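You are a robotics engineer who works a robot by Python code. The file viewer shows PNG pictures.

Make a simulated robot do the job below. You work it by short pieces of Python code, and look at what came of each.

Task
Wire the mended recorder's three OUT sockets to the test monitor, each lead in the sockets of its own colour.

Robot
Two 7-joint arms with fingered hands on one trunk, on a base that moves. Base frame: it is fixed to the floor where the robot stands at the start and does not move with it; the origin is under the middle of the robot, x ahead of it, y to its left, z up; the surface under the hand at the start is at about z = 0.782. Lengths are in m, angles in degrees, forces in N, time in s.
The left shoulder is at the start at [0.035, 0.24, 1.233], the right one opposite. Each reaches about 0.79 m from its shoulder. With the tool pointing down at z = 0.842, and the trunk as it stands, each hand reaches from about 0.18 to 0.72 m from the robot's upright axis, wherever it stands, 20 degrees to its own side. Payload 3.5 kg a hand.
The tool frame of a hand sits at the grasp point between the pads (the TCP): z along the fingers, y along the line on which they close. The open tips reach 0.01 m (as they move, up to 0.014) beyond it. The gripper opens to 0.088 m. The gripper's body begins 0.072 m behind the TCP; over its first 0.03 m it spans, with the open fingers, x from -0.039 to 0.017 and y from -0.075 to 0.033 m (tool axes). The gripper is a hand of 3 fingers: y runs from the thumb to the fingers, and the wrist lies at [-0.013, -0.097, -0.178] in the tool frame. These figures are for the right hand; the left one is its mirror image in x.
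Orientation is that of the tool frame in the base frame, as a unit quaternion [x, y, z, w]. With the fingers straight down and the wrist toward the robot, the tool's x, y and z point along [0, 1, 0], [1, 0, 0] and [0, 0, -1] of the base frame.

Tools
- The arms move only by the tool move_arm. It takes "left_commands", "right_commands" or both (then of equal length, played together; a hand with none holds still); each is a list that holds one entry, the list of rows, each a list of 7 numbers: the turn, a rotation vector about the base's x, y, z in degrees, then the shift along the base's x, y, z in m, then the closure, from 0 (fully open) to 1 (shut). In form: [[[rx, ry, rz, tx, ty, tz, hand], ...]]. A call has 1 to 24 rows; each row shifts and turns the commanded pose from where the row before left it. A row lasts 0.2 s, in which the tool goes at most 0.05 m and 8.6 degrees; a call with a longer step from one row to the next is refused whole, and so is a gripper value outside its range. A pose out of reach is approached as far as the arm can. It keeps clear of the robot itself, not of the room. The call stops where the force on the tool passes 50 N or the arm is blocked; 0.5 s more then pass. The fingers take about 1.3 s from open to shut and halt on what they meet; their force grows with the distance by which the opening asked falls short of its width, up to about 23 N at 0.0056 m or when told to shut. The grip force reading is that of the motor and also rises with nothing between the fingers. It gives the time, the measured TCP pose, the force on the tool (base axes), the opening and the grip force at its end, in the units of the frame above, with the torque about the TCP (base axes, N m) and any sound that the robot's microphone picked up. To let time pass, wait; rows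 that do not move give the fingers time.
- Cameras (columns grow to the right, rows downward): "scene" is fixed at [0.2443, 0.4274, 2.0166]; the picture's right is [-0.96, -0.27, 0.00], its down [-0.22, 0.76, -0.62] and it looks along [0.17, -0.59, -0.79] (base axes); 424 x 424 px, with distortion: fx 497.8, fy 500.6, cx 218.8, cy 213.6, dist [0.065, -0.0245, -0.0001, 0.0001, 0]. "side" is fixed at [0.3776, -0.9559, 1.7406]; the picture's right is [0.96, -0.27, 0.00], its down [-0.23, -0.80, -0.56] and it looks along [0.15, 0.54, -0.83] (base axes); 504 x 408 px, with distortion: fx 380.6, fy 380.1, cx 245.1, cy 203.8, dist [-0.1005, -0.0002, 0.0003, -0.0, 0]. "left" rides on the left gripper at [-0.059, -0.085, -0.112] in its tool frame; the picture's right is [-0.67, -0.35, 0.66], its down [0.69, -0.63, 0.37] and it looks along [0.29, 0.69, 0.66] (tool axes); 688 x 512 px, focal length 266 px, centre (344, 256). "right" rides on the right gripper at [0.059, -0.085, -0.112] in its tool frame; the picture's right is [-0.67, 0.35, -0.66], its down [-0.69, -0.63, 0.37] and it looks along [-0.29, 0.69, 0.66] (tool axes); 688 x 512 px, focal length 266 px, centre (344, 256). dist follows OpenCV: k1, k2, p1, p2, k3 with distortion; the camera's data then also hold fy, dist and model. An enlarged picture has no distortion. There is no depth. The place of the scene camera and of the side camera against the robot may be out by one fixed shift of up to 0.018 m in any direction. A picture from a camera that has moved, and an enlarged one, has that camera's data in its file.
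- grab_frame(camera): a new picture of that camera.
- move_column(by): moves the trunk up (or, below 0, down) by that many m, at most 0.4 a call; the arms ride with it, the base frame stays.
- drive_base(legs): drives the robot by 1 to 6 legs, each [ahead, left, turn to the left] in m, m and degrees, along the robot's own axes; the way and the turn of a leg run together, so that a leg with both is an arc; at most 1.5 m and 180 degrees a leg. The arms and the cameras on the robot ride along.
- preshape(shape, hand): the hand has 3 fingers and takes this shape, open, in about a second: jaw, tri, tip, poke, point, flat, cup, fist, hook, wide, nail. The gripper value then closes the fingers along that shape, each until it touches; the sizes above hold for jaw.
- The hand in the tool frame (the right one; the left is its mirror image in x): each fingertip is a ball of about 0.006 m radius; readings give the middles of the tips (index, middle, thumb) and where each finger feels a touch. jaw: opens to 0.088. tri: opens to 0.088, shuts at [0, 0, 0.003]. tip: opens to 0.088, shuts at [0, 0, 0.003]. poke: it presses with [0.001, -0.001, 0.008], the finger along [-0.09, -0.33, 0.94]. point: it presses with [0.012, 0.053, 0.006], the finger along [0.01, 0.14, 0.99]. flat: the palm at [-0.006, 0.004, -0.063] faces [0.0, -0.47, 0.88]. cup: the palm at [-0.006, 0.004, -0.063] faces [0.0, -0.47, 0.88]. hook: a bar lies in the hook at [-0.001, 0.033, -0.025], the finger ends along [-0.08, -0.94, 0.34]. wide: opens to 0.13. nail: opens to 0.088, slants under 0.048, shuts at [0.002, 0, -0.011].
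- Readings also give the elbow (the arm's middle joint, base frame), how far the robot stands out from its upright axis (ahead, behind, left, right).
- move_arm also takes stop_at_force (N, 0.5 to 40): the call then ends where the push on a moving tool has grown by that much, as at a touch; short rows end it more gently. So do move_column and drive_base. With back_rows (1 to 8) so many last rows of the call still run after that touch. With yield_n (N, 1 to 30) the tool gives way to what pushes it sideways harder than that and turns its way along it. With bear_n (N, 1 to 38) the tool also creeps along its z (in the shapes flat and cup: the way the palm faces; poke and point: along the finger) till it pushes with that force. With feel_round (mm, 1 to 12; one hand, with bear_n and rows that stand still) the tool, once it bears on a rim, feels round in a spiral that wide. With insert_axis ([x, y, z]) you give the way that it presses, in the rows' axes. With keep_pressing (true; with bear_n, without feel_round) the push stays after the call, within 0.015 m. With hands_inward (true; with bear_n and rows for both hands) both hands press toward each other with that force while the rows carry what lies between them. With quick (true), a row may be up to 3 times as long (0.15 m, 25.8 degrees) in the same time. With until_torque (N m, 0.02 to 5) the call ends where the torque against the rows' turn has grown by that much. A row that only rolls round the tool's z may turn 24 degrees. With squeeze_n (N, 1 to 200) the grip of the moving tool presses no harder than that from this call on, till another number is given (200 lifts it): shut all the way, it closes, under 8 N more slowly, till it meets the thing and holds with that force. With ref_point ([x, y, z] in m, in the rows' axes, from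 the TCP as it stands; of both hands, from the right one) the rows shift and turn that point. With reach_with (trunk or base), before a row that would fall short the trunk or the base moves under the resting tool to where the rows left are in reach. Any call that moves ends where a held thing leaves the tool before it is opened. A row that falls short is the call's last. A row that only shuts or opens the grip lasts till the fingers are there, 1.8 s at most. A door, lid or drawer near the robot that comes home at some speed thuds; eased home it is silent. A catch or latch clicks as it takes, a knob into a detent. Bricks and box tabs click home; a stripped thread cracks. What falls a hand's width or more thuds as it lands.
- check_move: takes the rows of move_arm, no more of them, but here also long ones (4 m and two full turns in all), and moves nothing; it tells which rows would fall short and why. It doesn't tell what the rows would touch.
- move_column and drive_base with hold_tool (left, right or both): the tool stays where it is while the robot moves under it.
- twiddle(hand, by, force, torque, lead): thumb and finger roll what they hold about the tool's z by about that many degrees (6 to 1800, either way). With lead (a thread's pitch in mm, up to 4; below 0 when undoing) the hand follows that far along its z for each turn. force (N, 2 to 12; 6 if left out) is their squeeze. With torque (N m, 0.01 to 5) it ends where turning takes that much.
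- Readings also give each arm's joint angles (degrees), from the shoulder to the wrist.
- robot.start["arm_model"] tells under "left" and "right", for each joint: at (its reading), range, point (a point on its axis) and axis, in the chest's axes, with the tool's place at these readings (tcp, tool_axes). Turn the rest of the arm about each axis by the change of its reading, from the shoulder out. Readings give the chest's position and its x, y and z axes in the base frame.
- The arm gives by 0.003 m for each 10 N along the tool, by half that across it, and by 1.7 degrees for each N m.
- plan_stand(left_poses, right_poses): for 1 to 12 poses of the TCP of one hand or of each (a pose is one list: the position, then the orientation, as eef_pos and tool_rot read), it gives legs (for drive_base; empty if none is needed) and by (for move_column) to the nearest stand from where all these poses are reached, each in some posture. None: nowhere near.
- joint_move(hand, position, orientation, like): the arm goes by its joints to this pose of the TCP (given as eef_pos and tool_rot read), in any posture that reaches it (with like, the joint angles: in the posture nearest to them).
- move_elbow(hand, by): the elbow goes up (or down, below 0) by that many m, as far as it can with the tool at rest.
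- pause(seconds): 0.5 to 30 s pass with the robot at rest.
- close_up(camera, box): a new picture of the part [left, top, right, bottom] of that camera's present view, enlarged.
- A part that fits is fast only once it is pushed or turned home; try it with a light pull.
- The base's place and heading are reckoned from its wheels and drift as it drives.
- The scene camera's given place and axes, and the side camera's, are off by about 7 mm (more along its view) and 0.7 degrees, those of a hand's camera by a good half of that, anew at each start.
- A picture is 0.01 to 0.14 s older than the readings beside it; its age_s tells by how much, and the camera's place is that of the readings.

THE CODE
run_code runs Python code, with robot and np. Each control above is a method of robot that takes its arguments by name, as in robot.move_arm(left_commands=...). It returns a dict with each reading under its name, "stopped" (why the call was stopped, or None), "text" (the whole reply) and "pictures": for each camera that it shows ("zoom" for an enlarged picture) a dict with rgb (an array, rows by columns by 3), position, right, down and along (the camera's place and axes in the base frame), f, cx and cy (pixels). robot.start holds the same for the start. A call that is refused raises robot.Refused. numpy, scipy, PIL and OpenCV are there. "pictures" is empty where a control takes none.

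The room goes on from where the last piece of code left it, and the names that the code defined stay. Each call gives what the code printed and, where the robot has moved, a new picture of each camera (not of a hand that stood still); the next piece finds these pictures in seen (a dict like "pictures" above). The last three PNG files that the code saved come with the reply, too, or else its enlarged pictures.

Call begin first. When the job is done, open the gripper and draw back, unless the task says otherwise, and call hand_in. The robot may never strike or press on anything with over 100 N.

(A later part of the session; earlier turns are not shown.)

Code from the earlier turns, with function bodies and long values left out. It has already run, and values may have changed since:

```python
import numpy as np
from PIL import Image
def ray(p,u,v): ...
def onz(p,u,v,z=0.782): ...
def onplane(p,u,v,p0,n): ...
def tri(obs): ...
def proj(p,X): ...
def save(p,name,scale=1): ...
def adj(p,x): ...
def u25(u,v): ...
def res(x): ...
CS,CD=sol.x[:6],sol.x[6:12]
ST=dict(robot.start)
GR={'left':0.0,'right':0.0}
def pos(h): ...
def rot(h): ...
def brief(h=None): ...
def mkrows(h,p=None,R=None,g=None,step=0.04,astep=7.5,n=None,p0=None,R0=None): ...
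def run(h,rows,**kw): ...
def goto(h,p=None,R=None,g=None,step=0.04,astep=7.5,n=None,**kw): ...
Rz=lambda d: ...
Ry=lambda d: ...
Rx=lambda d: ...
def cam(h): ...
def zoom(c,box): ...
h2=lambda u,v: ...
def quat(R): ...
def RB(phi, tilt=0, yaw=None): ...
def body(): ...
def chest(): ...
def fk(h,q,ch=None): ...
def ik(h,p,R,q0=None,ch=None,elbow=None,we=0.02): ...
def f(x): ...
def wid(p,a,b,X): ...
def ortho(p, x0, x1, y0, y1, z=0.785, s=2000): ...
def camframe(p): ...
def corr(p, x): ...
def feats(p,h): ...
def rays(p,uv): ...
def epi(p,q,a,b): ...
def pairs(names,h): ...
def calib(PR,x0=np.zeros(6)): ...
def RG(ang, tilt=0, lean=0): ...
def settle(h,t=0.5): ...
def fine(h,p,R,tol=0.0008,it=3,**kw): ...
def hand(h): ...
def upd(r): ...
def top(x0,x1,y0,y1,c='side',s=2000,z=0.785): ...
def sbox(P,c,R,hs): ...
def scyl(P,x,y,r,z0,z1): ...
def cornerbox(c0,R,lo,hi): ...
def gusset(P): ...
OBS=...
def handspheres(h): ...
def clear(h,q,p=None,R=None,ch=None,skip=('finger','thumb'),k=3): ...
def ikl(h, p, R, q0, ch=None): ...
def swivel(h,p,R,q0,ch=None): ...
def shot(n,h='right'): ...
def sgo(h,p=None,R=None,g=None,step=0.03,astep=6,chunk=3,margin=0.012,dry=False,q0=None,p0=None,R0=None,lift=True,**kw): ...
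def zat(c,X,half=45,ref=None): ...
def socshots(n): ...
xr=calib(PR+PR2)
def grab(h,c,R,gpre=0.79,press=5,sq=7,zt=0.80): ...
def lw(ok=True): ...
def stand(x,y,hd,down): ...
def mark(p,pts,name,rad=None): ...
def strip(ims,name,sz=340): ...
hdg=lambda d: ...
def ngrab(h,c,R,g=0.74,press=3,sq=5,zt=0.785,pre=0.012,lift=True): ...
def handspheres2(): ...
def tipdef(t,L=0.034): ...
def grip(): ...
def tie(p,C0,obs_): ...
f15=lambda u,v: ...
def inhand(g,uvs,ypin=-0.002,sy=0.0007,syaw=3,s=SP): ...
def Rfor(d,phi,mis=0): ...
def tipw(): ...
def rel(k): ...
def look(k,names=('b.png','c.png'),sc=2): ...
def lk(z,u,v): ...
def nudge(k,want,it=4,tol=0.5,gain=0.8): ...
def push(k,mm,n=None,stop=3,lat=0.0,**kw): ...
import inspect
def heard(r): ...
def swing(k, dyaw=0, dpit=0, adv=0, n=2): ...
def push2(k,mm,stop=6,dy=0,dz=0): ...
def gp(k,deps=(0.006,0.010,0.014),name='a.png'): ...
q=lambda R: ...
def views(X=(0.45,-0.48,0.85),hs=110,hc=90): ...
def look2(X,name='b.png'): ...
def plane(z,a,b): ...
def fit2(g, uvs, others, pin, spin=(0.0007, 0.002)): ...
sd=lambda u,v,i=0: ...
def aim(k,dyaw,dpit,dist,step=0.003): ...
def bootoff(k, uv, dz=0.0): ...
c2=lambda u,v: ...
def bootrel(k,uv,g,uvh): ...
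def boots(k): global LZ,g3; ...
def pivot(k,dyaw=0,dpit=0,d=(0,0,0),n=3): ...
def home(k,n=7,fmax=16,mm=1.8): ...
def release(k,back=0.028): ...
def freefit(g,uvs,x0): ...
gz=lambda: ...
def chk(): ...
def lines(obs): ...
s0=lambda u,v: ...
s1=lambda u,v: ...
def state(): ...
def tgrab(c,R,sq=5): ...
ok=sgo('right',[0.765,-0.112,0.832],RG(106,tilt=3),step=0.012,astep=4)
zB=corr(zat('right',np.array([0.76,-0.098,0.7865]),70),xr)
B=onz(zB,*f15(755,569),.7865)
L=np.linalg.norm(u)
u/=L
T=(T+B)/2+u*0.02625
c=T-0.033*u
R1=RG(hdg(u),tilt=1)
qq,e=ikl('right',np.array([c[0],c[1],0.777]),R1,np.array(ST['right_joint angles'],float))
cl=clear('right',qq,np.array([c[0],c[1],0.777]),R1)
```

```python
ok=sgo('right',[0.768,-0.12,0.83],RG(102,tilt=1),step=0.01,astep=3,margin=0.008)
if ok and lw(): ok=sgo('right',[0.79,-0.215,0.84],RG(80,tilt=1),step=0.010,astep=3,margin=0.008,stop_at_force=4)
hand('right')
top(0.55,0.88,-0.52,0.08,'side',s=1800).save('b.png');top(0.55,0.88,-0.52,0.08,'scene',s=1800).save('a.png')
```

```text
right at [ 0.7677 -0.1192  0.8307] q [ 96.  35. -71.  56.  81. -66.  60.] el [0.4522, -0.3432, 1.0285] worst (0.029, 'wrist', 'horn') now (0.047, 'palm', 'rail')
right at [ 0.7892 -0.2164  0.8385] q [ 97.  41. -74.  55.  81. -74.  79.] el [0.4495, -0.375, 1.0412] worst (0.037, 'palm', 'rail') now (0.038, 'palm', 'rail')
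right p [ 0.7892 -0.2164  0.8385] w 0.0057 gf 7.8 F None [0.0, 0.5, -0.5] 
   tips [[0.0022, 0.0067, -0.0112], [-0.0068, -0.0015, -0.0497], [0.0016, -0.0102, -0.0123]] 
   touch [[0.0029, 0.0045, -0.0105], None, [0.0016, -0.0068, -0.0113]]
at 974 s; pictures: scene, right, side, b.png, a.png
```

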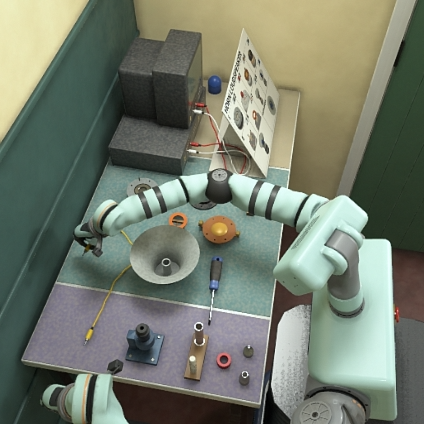

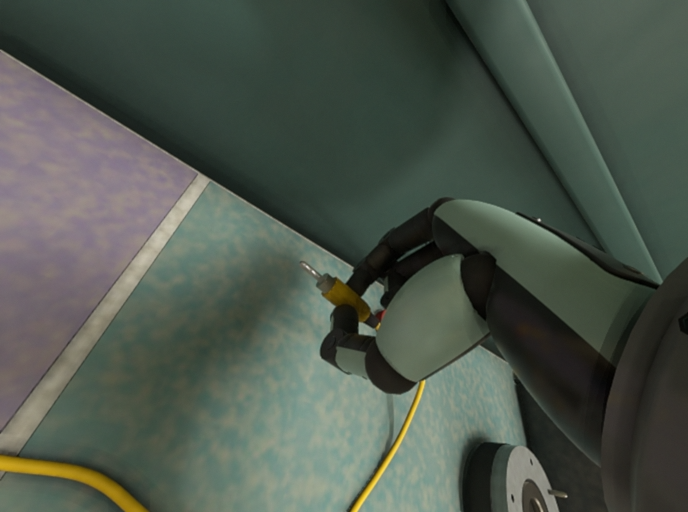

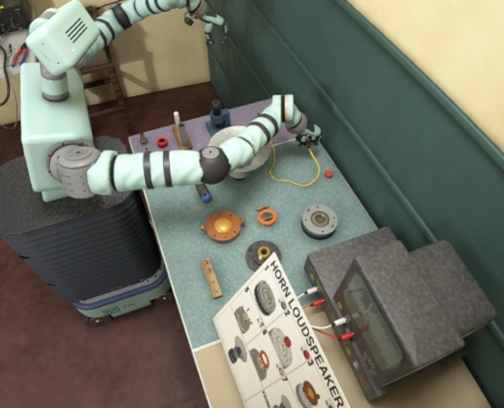

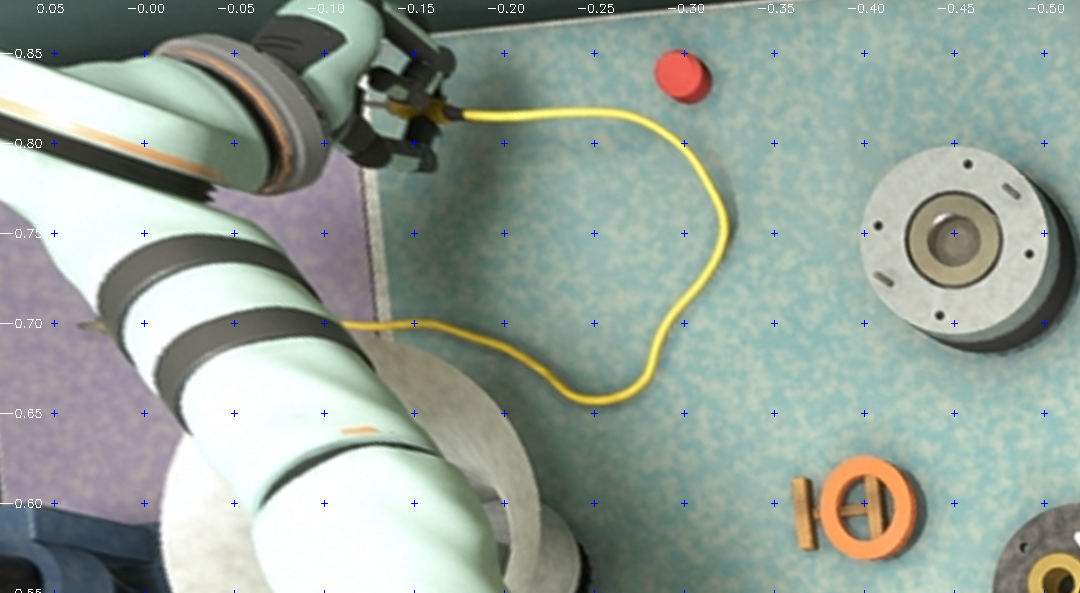

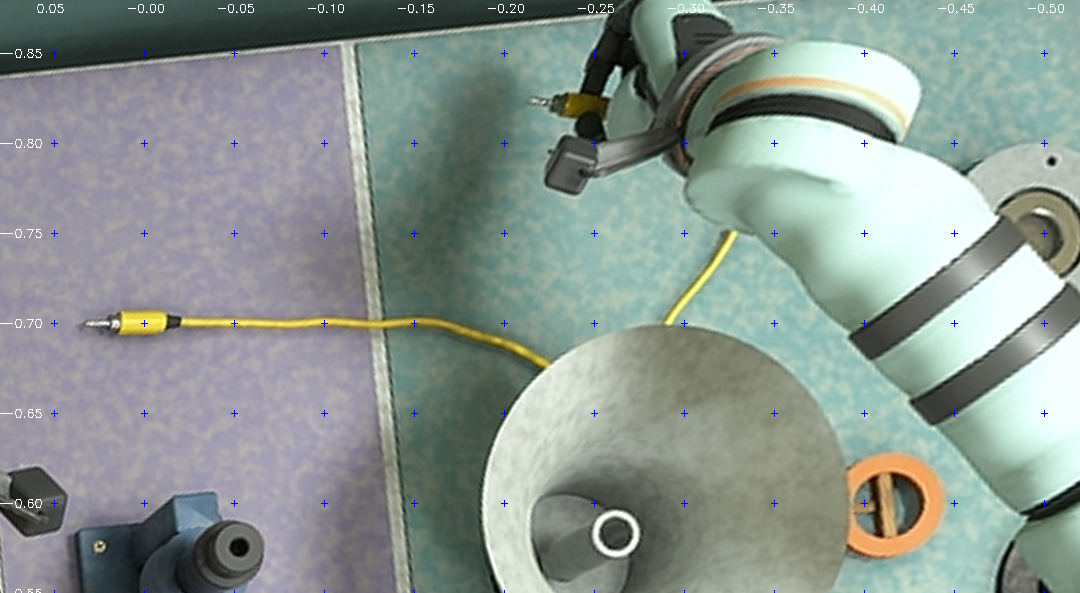

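```python
R1=RG(79,tilt=0)
sgo('right',[0.795,-0.222,0.778],R1,dry=True)
ok=sgo('right',[0.795,-0.222,0.788],R1,step=0.008,margin=0.008,stop_at_force=4)
if ok:
    run('right',[[0,0,0,0,0,-0.0012,1.0]]*10,stop_at_force=1.8);hand('right')
    run('right',[[0,0,0,0,0,0.0005,0.9],[0,0,0,0,0,0,0.8],[0,0,0,0,0,0,0.74],[0,0,0,0,0,0,0.74]]);a=grip()
    ok=sgo('right',pos('right')+[0,0,0.06],R1,step=0.012,margin=0.008)
    strip([a],'c.png',400)
top(0.55,0.88,-0.52,0.08,'side',s=1800).save('b.png')
```

```text
dry [ 0.795 -0.222  0.778] q [ 92.  36. -76.  46.  76. -66.  76.] ik 0.0 el [ 0.45  -0.354  1.006] worst (0.017, 'wrist', 'horn')
right at [ 0.7948 -0.2199  0.7903] q [ 93.  37. -75.  49.  76. -69.  78.] el [0.4481, -0.3589, 1.0144] worst (0.025, 'wrist', 'horn') now (0.028, 'wrist', 'horn')
right p [ 0.795  -0.2217  0.7791] w 0.0056 gf 8.1 F None [0.7, -0.2, 0.2] 
   tips [[0.0022, 0.0067, -0.0112], [-0.0068, -0.0015, -0.0497], [0.0016, -0.0102, -0.0123]] 
   touch [[0.0028, 0.0043, -0.0108], None, [0.0022, -0.0066, -0.0116]]
right at [ 0.7946 -0.2224  0.8374] q [ 96.  40. -72.  52.  79. -75.  78.] el [0.4511, -0.3695, 1.0336] worst (0.025, 'wrist', 'horn') now (0.034, 'palm', 'rail')
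at 983 s; pictures: scene, right, side, c.png, b.png
```

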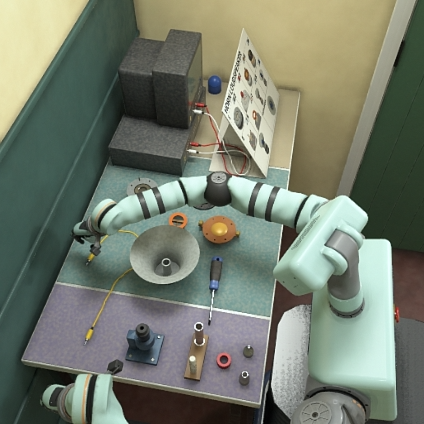

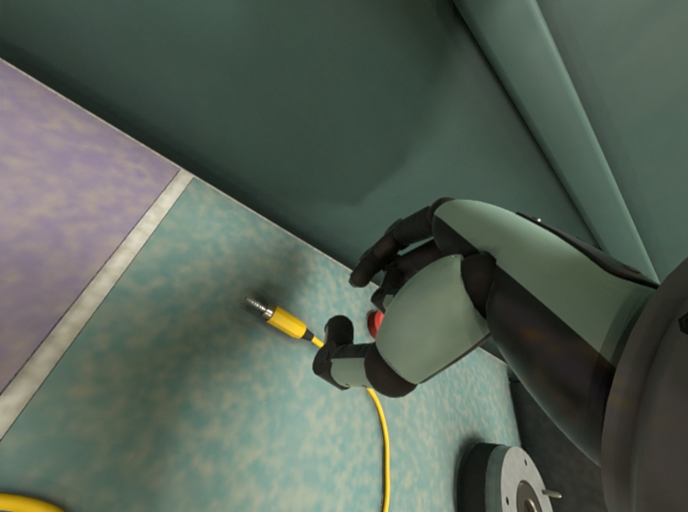

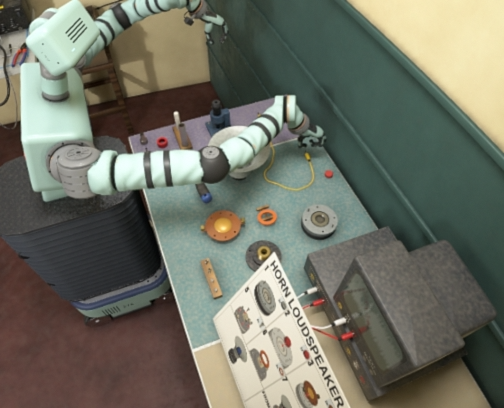

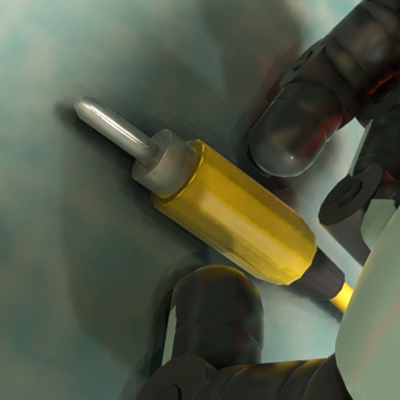

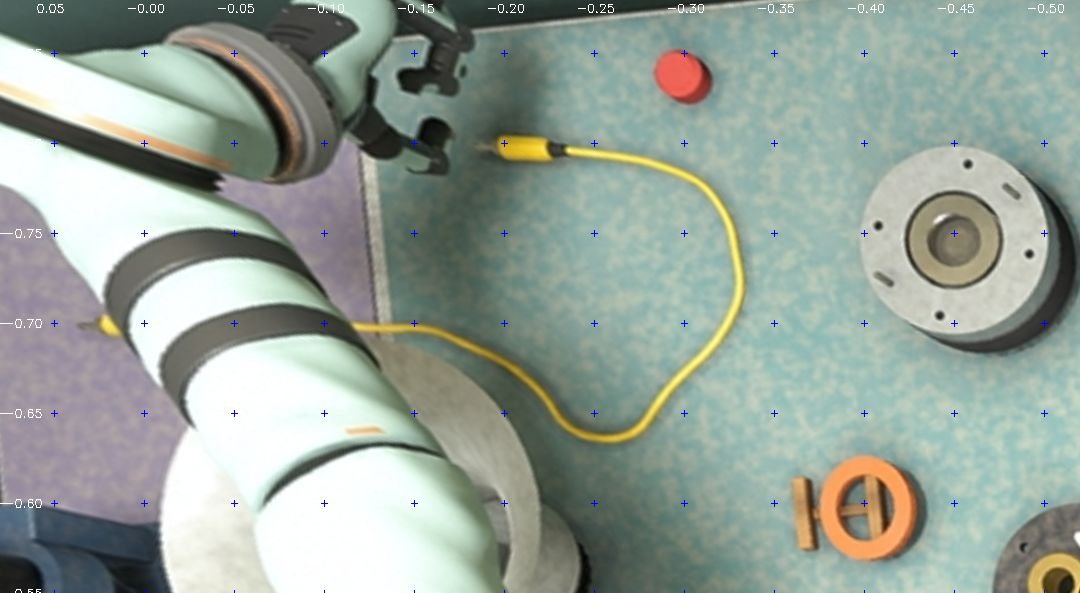

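```python
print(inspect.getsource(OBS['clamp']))
ok=sgo('right',[0.76,-0.12,0.87],RG(92,tilt=2),step=0.02)
if ok: ok=sgo('right',[0.705,-0.015,0.86],RG(95,tilt=4),step=0.02)
settle('right')
zs=adj(zat('scene',np.array([0.55,-0.005,0.85]),40),CS);Image.fromarray(zs['rgb']).resize((848,848),Image.BICUBIC).save('b.png')
zd=adj(zat('side',np.array([0.55,-0.005,0.85]),45),CD);Image.fromarray(zd['rgb']).resize((1008,816),Image.BICUBIC).save('c.png')
zB=corr(zat('right',np.array([0.70,0.004,0.7865]),60),xr);Image.fromarray(zB['rgb']).resize((1032,768),Image.BICUBIC).save('a.png')
```

```text
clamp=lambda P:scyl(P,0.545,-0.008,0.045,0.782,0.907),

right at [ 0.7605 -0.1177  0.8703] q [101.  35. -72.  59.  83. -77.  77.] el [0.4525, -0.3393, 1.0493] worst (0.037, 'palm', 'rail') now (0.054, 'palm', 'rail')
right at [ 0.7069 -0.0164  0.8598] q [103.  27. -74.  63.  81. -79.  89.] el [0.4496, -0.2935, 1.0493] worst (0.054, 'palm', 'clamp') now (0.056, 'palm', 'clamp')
at 988 s; pictures: scene, right, side, b.png, c.png, a.png
```

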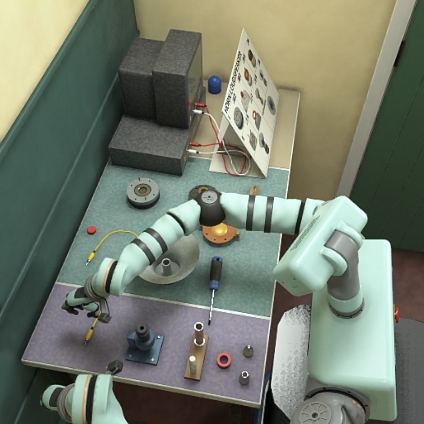

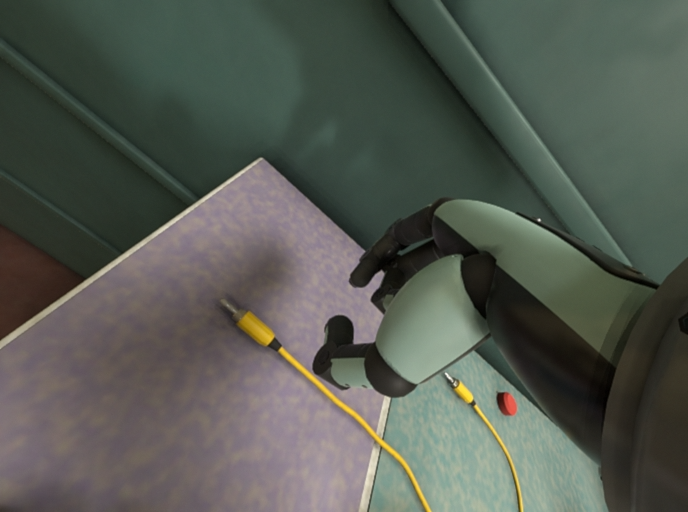

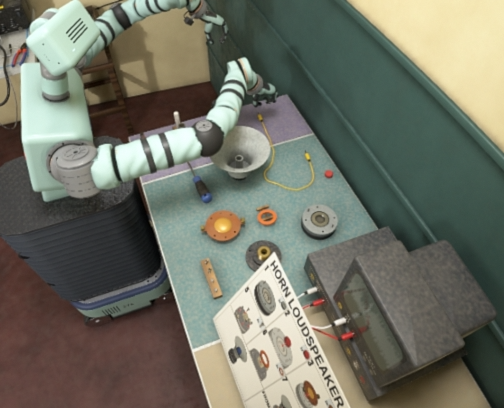

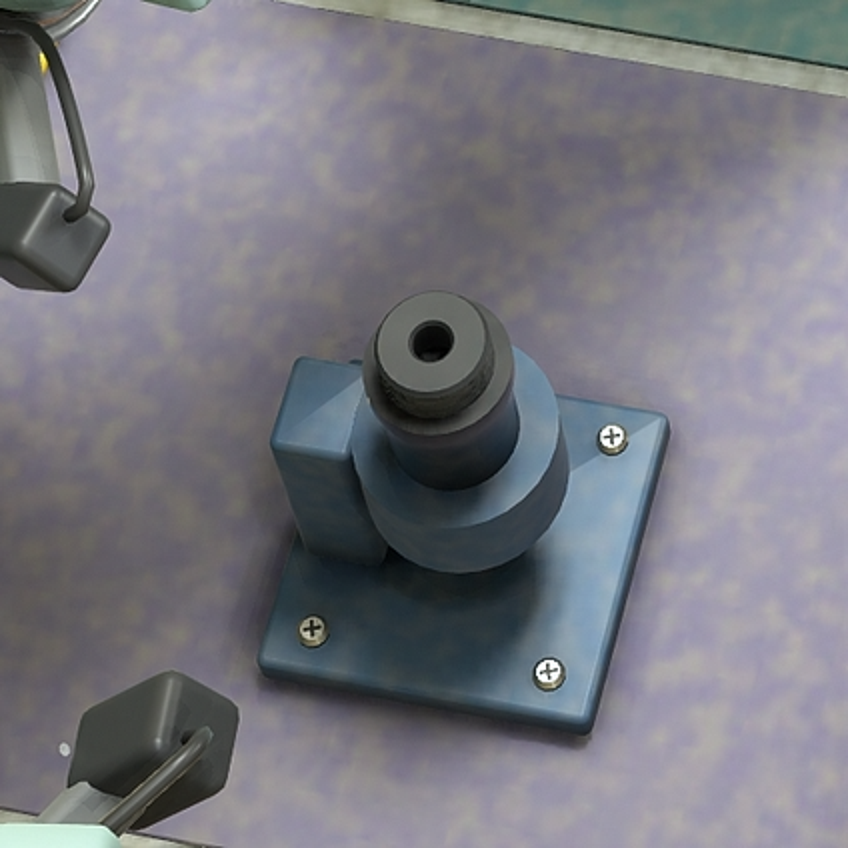

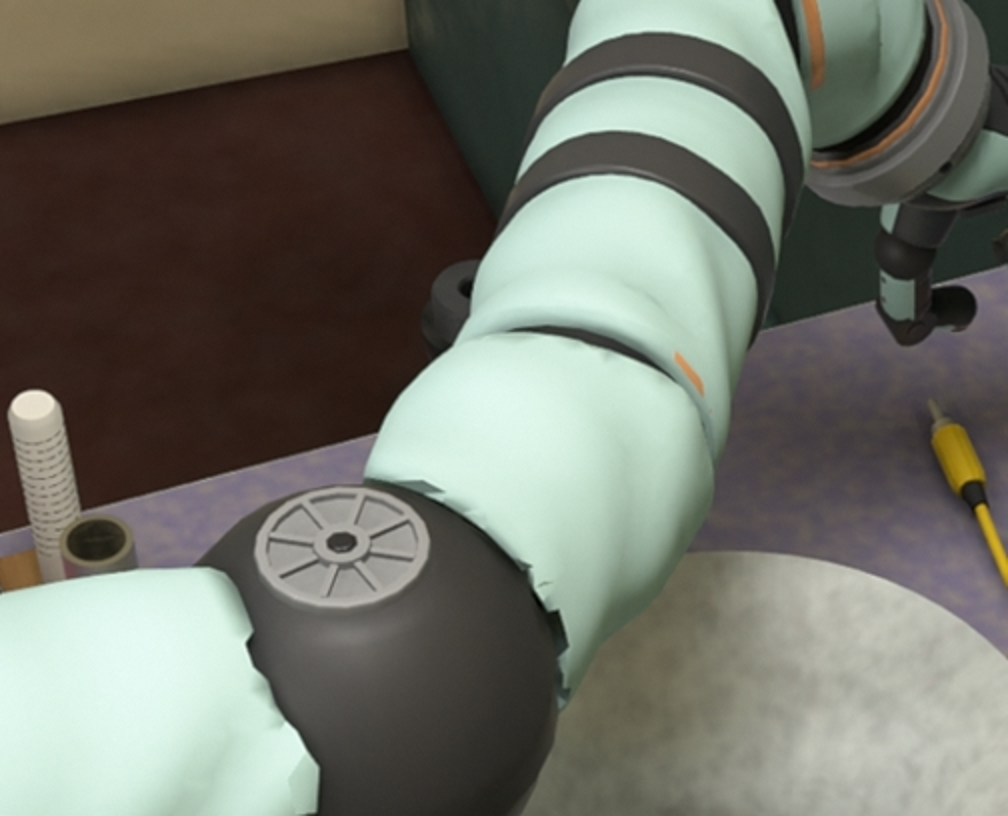

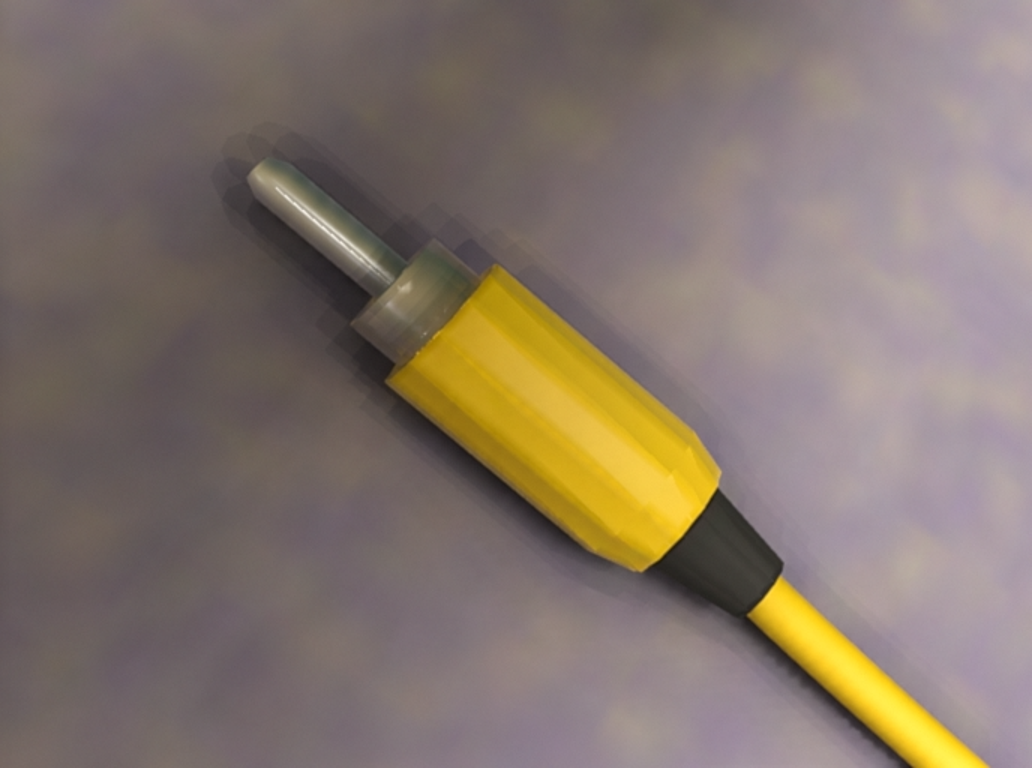

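```python
X,e=tri([(zs,216,171),(zd,236.5,144.5)]);print(X,e)
for nm,(uu,vv) in dict(post=(315/2,402/2),collar=(462/2,430/2)).items():
    for z in (0.84,0.85,0.86): print(nm,z,onz(zs,uu,vv,z))
ctop=X.copy()
OBS['clamp']=lambda P:np.minimum(np.minimum(scyl(P,ctop[0],ctop[1],0.018,0.782,ctop[2]+0.003),scyl(P,ctop[0],ctop[1],0.03,0.782,0.865)),scyl(P,ctop[0]+0.034,ctop[1]+0.003,0.02,0.782,0.865))
T=onz(zB,*f15(255,168),.7865);B=onz(zB,*f15(766,595),.7865);u=(T-B);L=np.linalg.norm(u);u/=L
print(T,B,L,hdg(u))
T=(T+B)/2+u*0.02625;c=T-0.0345*u
for dh in (0,4):
  for tl in (4,6):
    R1=RG(hdg(u)+dh,tilt=tl);p=np.array([c[0],c[1],0.777])
    qq,e=ikl('right',p,R1,np.array(ST['right_joint angles'],float));print(dh,tl,qq.round(0),round(e,4),clear('right',qq,p,R1))
```

```text
[ 0.5422 -0.0061  0.9034] [0.0006 0.0006]
post 0.84 [ 0.5812 -0.009   0.84  ]
post 0.85 [ 0.5783 -0.0052  0.85  ]
post 0.86 [ 0.5753 -0.0015  0.86  ]
collar 0.84 [ 0.5452 -0.0123  0.84  ]
collar 0.85 [ 0.5426 -0.0085  0.85  ]
collar 0.86 [ 0.54   -0.0047  0.86  ]
[0.6996 0.0306 0.7865] [ 0.7004 -0.0225  0.7865] 0.053103917817844175 90.85040642465576
0 4 [ 97.  20. -79.  57.  72. -73.  95.] 0.0 [(0.017, 'wrist', 'clamp'), (0.025, 'fore', 'horn'), (0.056, 'palm', 'table')]
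0 6 [ 96.  21. -78.  59.  71. -72.  95.] 0.0 [(0.019, 'wrist', 'clamp'), (0.023, 'fore', 'horn'), (0.055, 'palm', 'table')]
4 4 [ 96.  21. -78.  58.  72. -71.  90.] 0.0 [(0.021, 'wrist', 'clamp'), (0.023, 'fore', 'horn'), (0.056, 'palm', 'table')]
4 6 [ 96.  22. -77.  59.  71. -69.  90.] 0.0 [(0.022, 'fore', 'horn'), (0.023, 'wrist', 'clamp'), (0.055, 'palm', 'table')]
at 988 s; pictures: none, as the robot has not moved
```

```python
R1=RG(hdg(u)+2,tilt=6)
ok=sgo('right',[c[0],c[1],0.815],R1,step=0.012)
if ok:
    ngrab('right',c,R1,pre=0.015)
    run('right',[[0,0,0,0,0,0,1.0]]*4,squeeze_n=10);hand('right')
strip([grip()],'b.png',450)
```

```text
right at [ 0.6974 -0.0033  0.8133] q [ 99.  24. -76.  64.  74. -76.  94.] el [0.4493, -0.2858, 1.0225] worst (0.038, 'palm', 'clamp') now (0.038, 'palm', 'clamp')
right at [ 0.7027 -0.0067  0.8018] q [ 98.  23. -76.  61.  74. -74.  93.] el [0.4497, -0.285, 1.0154] worst (0.036, 'palm', 'clamp') now (0.039, 'palm', 'clamp')
fine err [-0.5487  0.7693  1.2   ]
stopped: stopped in row 6 (right hand): the force on the tool changed by as much as was asked; the commanded pose now lies on the row's line, as far along as the tool got
right p [ 0.7012 -0.0068  0.7777] w 0.0232 gf 0.1 F [0.02, -0.61, 2.41] [0.1, 0.9, 2.6] 
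   tips [[0.0011, 0.0176, -0.0108], [-0.0067, -0.0028, -0.0394], [0.0017, -0.0179, -0.0113]] 
   touch [[0.0046, 0.0155, -0.0035], None, [-0.0022, -0.0132, -0.0046]]
right p [ 0.7014 -0.0067  0.7773] w 0.0075 gf 5.4 F [0.64, -0.07, 2.58] [0.3, -1.0, 3.7] 
   tips [[0.0028, 0.0088, -0.0099], [-0.0067, -0.0028, -0.0394], [0.0007, -0.0122, -0.0107]] 
   touch [[0.0024, 0.0057, -0.0067], None, [0.0, -0.0066, -0.0077]]
right p [ 0.7004 -0.0064  0.7851] w 0.0053 gf 8.2 F [-0.12, 0.18, -0.14] [-0.6, 0.8, 0.3] 
   tips [[0.0029, 0.0065, -0.0112], [-0.0073, -0.0015, -0.0493], [0.0012, -0.0111, -0.0116]] 
   touch [[0.0032, 0.0045, -0.0098], None, [0.0011, -0.0068, -0.0123]]
right p [ 0.7004 -0.0064  0.7851] w 0.0049 gf 10.4 F [0.08, -0.16, 0.0] [-0.1, 1.2, -0.3] 
   tips [[0.0029, 0.0065, -0.0112], [-0.0073, -0.0015, -0.0493], [0.0014, -0.0113, -0.0117]] 
   touch [[0.0033, 0.0038, -0.0098], None, [0.0027, -0.0068, -0.0109]]
at 1001 s; pictures: scene, right, side, a.png, b.png
```

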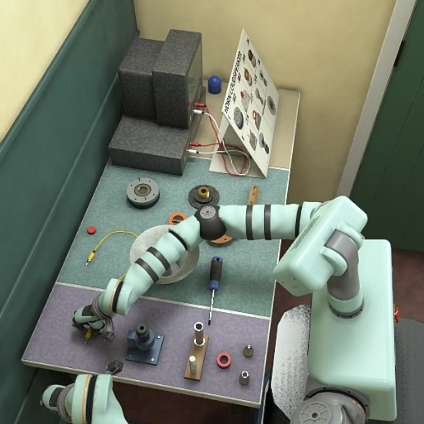

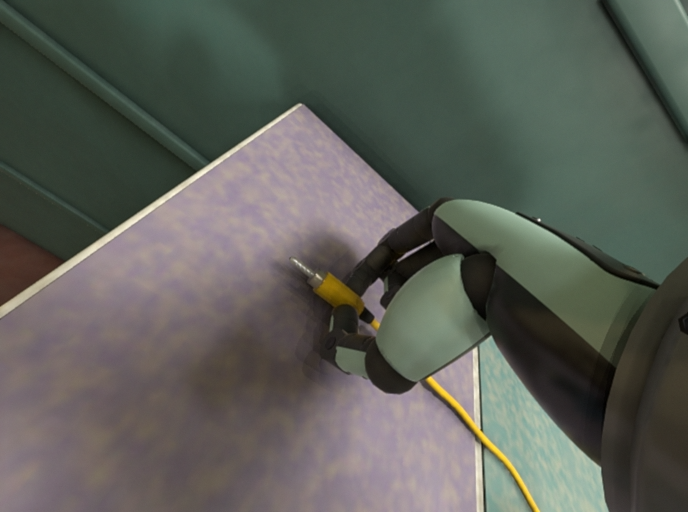

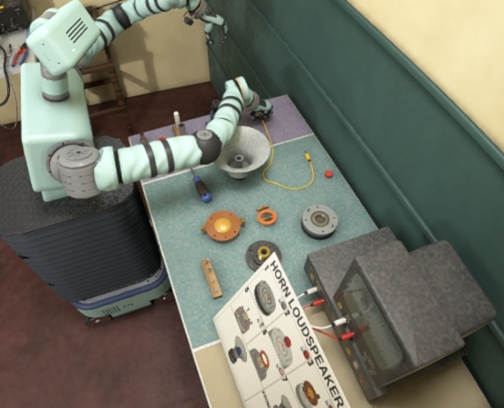

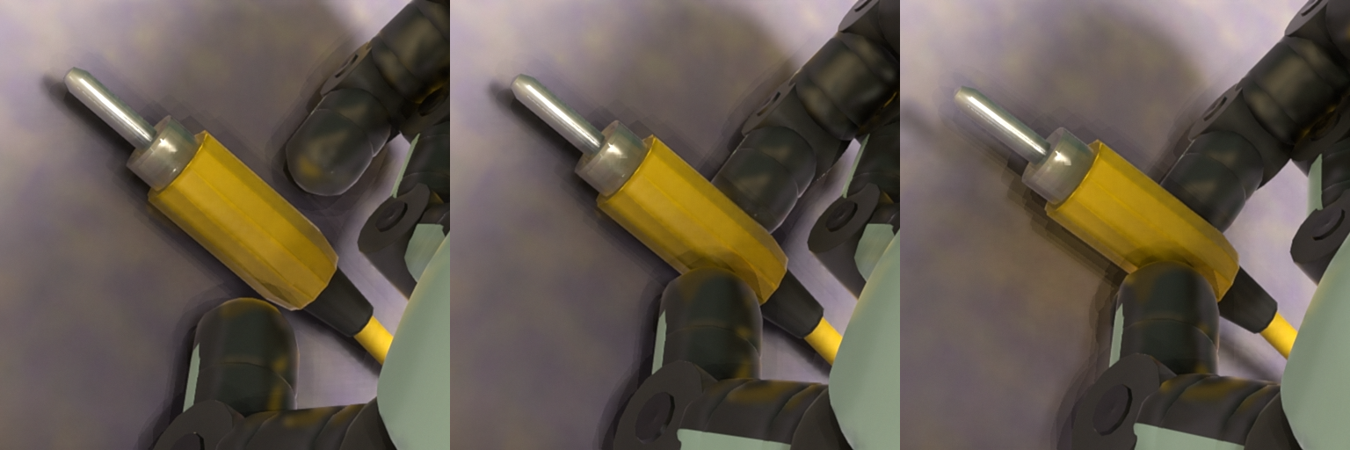

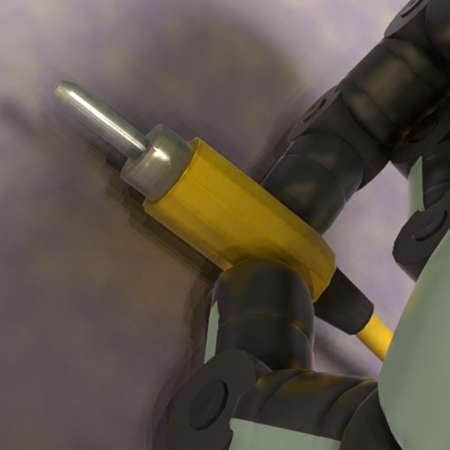

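```python
p1=pos('right')
run('right',[[0,0,0,0,0,-0.0012,1.0]]*8,stop_at_force=1.8)
run('right',[[0,0,0,0,0,0.0005,0.9],[0,0,0,0,0,0,0.8],[0,0,0,0,0,0,0.74],[0,0,0,0,0,0,0.74]]);a=grip()
sgo('right',pos('right')+[0,-0.004,0.036],R1,step=0.012,margin=0.008);settle('right')
zB=corr(zat('right',np.array([0.70,0.004,0.7865]),70),xr);Image.fromarray(zB['rgb']).resize((1032,768),Image.BICUBIC).save('a.png')
```

```text
elbow up [0.4478, -0.2708, 1.0412]
right at [ 0.7005 -0.0098  0.8131] q [108.  26. -94.  64.  84. -64.  96.] el [0.4487, -0.2824, 1.0656] worst (0.028, 'wrist', 'clamp') now (0.043, 'palm', 'clamp')
at 1008 s; pictures: scene, right, side, a.png
```

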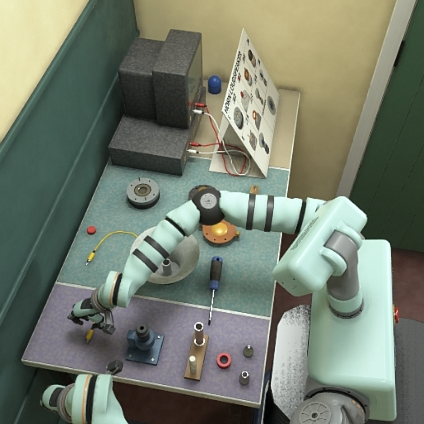

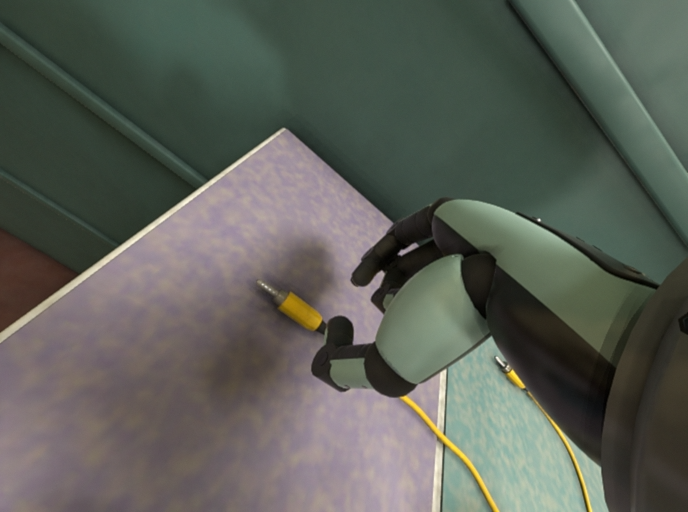

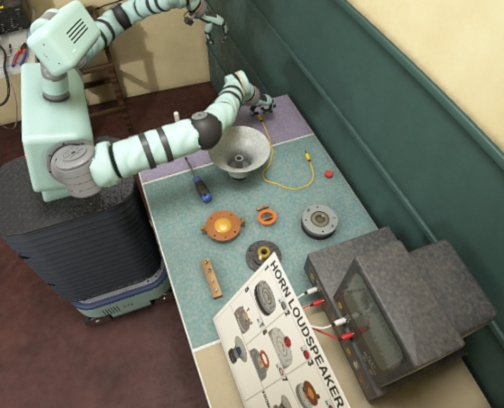

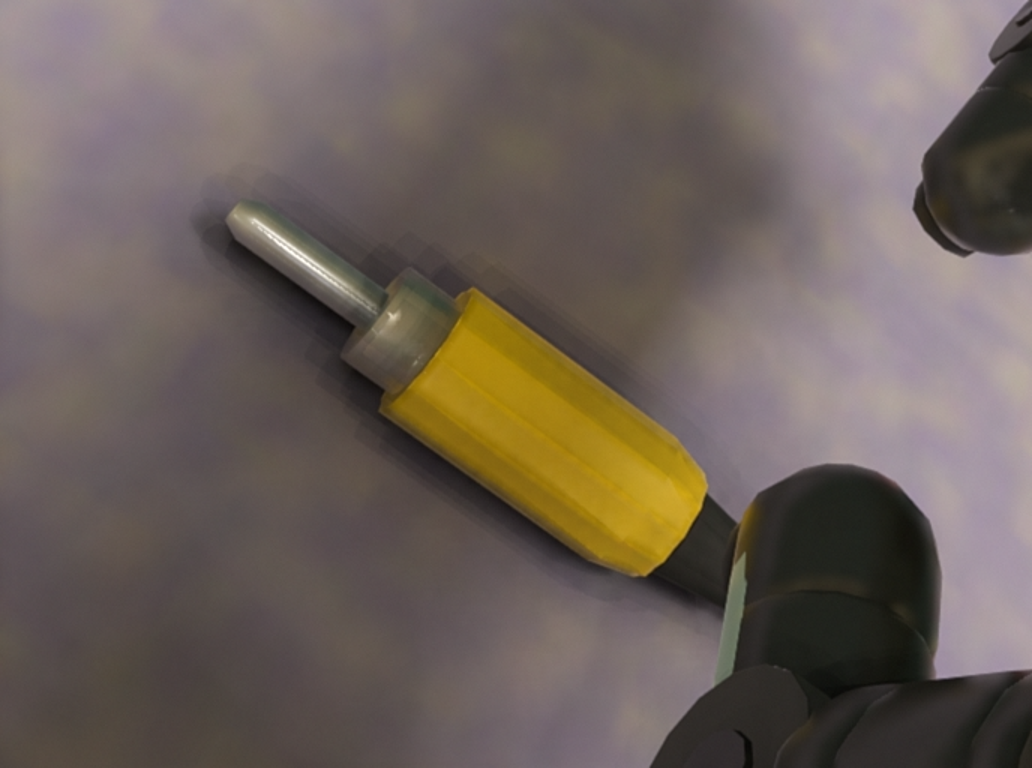

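```python
T=onz(zB,*f15(231,213),.7865);B=onz(zB,*f15(677,535),.7865);u=(T-B);L=np.linalg.norm(u);u/=L
print(T,B,L,hdg(u))
T=(T+B)/2+u*0.0218;c=T-0.032*u;R1=RG(hdg(u),tilt=6)
ngrab('right',c,R1,pre=0.015)
run('right',[[0,0,0,0,0,0,1.0]]*4,squeeze_n=9.5);hand('right')
strip([grip()],'b.png',450)
```

```text
[0.6956 0.0305 0.7865] [ 0.6988 -0.0136  0.7865] 0.04419646573224708 94.10221183584181
right at [ 0.699  -0.0013  0.8013] q [107.  25. -94.  63.  82. -63.  95.] el [0.4485, -0.2808, 1.0551] worst (0.034, 'palm', 'clamp') now (0.034, 'palm', 'clamp')
fine err [ 0.2963  0.2063 -0.4   ]
stopped: stopped in row 8 (right hand): the force on the tool changed by as much as was asked; the commanded pose now lies on the row's line, as far along as the tool got
right p [ 0.6995 -0.0018  0.7767] w 0.0239 gf 0.0 F [1.25, -0.51, 2.61] [-0.1, -0.2, 1.0] 
   tips [[0.0017, 0.0171, -0.0107], [-0.0071, -0.0035, -0.0397], [0.0017, -0.0188, -0.0122]] 
   touch [None, None, [-0.0011, -0.0136, -0.0046]]
right p [ 0.6997 -0.0016  0.7767] w 0.0067 gf 4.8 F [1.03, -0.75, 3.66] [2.2, -0.6, 3.9] 
   tips [[0.0026, 0.0086, -0.0106], [-0.0072, -0.0022, -0.0478], [0.0027, -0.0119, -0.0122]] 
   touch [[0.003, 0.0067, -0.0082], None, [0.0021, -0.0064, -0.0123]]
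right p [ 0.6986 -0.0025  0.7841] w 0.0044 gf 7.8 F [-0.14, -0.39, 0.0] [-0.3, -0.2, -0.5] 
   tips [[0.0034, 0.0072, -0.0094], [-0.0074, -0.0023, -0.0484], [0.0014, -0.0125, -0.011]] 
   touch [[0.0035, 0.0039, -0.0092], None, [0.0014, -0.0066, -0.0107]]
right p [ 0.6986 -0.0025  0.784 ] w 0.0043 gf 10.0 F [-0.17, -0.06, -0.31] [1.2, 0.4, -0.6] 
   tips [[0.0055, 0.0075, -0.0099], [-0.0074, -0.0023, -0.0484], [0.003, -0.011, -0.0111]] 
   touch [[0.0038, 0.0051, -0.0107], None, [0.0021, -0.0069, -0.0114]]
at 1020 s; pictures: scene, right, side, a.png, b.png
```

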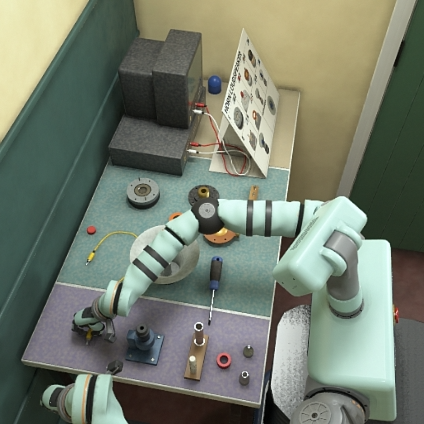

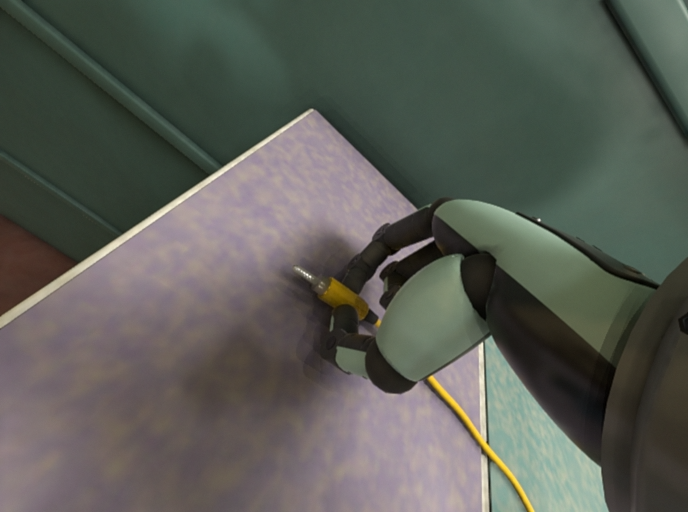

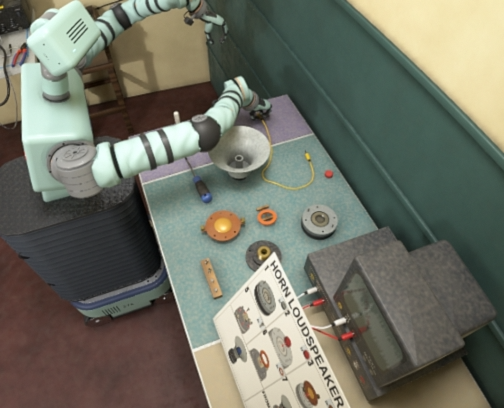

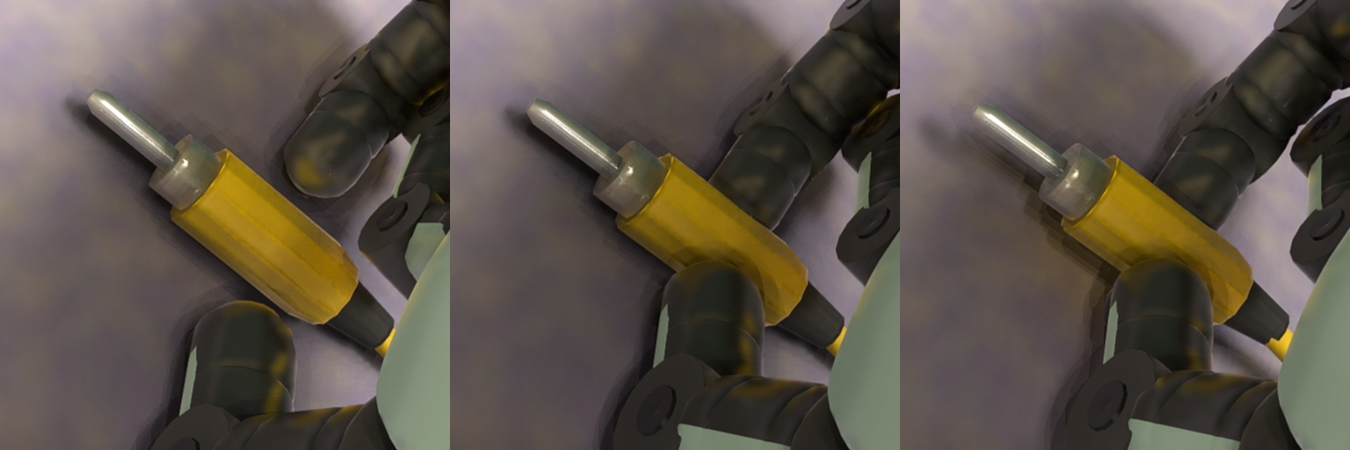

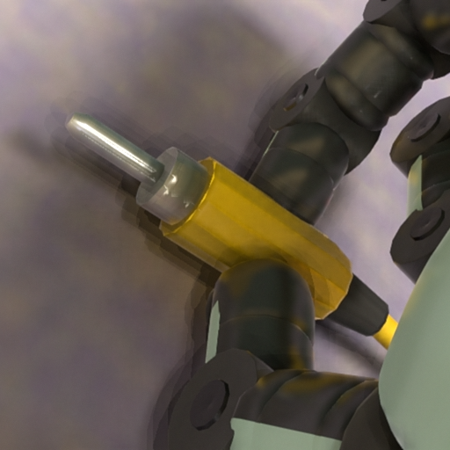

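```python
run('right',[[0,0,0,0,0,0,1.0]]*3,squeeze_n=8.5);hand('right')
W=[([0.72,-0.02,0.87],RG(92,tilt=8)),([0.75,-0.10,0.97],RG(88,tilt=12)),([0.755,-0.25,1.02],RG(75,tilt=14)),([0.71,-0.42,1.02],RG(45,tilt=12)),([0.62,-0.55,0.98],RB(16,8,12))]
qq=None;p0=None;R0=None
for p,R in W:
    qq=sgo('right',p,R,dry=True,q0=qq,p0=p0,R0=R0);p0,R0=p,R
```

```text
right p [ 0.6986 -0.0025  0.784 ] w 0.0043 gf 8.6 F [0.21, 0.06, 0.08] [0.2, -0.3, -0.1] 
   tips [[0.0055, 0.0075, -0.0099], [-0.0074, -0.0023, -0.0484], [0.003, -0.011, -0.0111]] 
   touch [[0.0034, 0.0041, -0.0099], None, [0.0023, -0.0073, -0.0109]]
dry [ 0.72 -0.02  0.87] q [111.  29. -89.  61.  90. -67.  90.] ik 0.0 el [ 0.455 -0.289  1.084] worst (0.042, 'palm', 'clamp')
dry [ 0.75 -0.1   0.97] q [115.  42. -84.  62. 100. -72.  83.] ik 0.0 el [ 0.448 -0.348  1.127] worst (0.08, 'palm', 'rail')
dry [ 0.755 -0.25   1.02 ] q [117.  61. -84.  71. 104. -77.  86.] ik 0.0 el [ 0.414 -0.441  1.151] worst (0.086, 'palm', 'wall')
dry [ 0.71 -0.42  1.02] q [120.  80. -92.  83. 103. -91. 112.] ik 0.0 el [ 0.353 -0.519  1.164] worst (0.113, 'palm', 'wall')
dry [ 0.62 -0.55  0.98] q [ 122.   92. -106.  101.   97. -118.  156.] ik 0.0 el [ 0.306 -0.559  1.158] worst (0.098, 'palm', 'board')
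at 1021 s; pictures: scene, side
```

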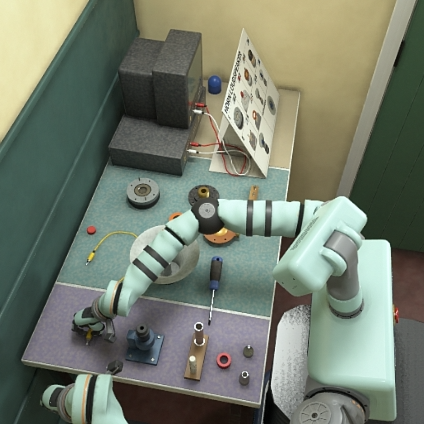

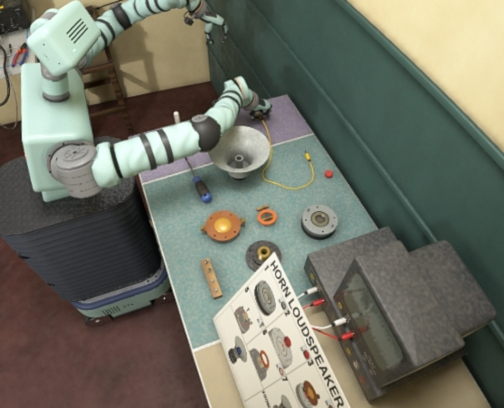

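```python
ims=[];ok=True
for p,R in W[:3]:
    if ok: ok=sgo('right',p,R,step=0.016,astep=4) and chk()
strip(ims,'a.png',450);views((0.70,-0.28,0.85),90,75)
```

```text
right at [ 0.7215 -0.0201  0.8709] q [110.  29. -88.  61.  89. -68.  90.] el [0.4523, -0.2913, 1.0823] worst (0.038, 'palm', 'clamp') now (0.084, 'palm', 'rail')
   w 0.0046 gf 8.4 touch [[0.0042, 0.0033, -0.0097], None, [0.0028, -0.0078, -0.0111]]
right at [ 0.7494 -0.1001  0.9695] q [115.  42. -83.  63.  99. -73.  83.] el [0.4424, -0.3487, 1.1231] worst (0.079, 'palm', 'rail') now (0.084, 'palm', 'wall')
   w 0.0047 gf 8.4 touch [[0.0056, 0.0036, -0.01], None, [0.0042, -0.0064, -0.0112]]
right at [ 0.7557 -0.2507  1.0185] q [115.  60. -82.  70. 104. -79.  87.] el [0.4113, -0.4421, 1.1484] worst (0.086, 'palm', 'wall') now (0.099, 'palm', 'wall')
   w 0.0047 gf 8.6 touch [[0.0055, 0.0045, -0.0099], None, [0.0043, -0.0074, -0.0108]]
at 1031 s; pictures: scene, right, side, a.png, b.png
```

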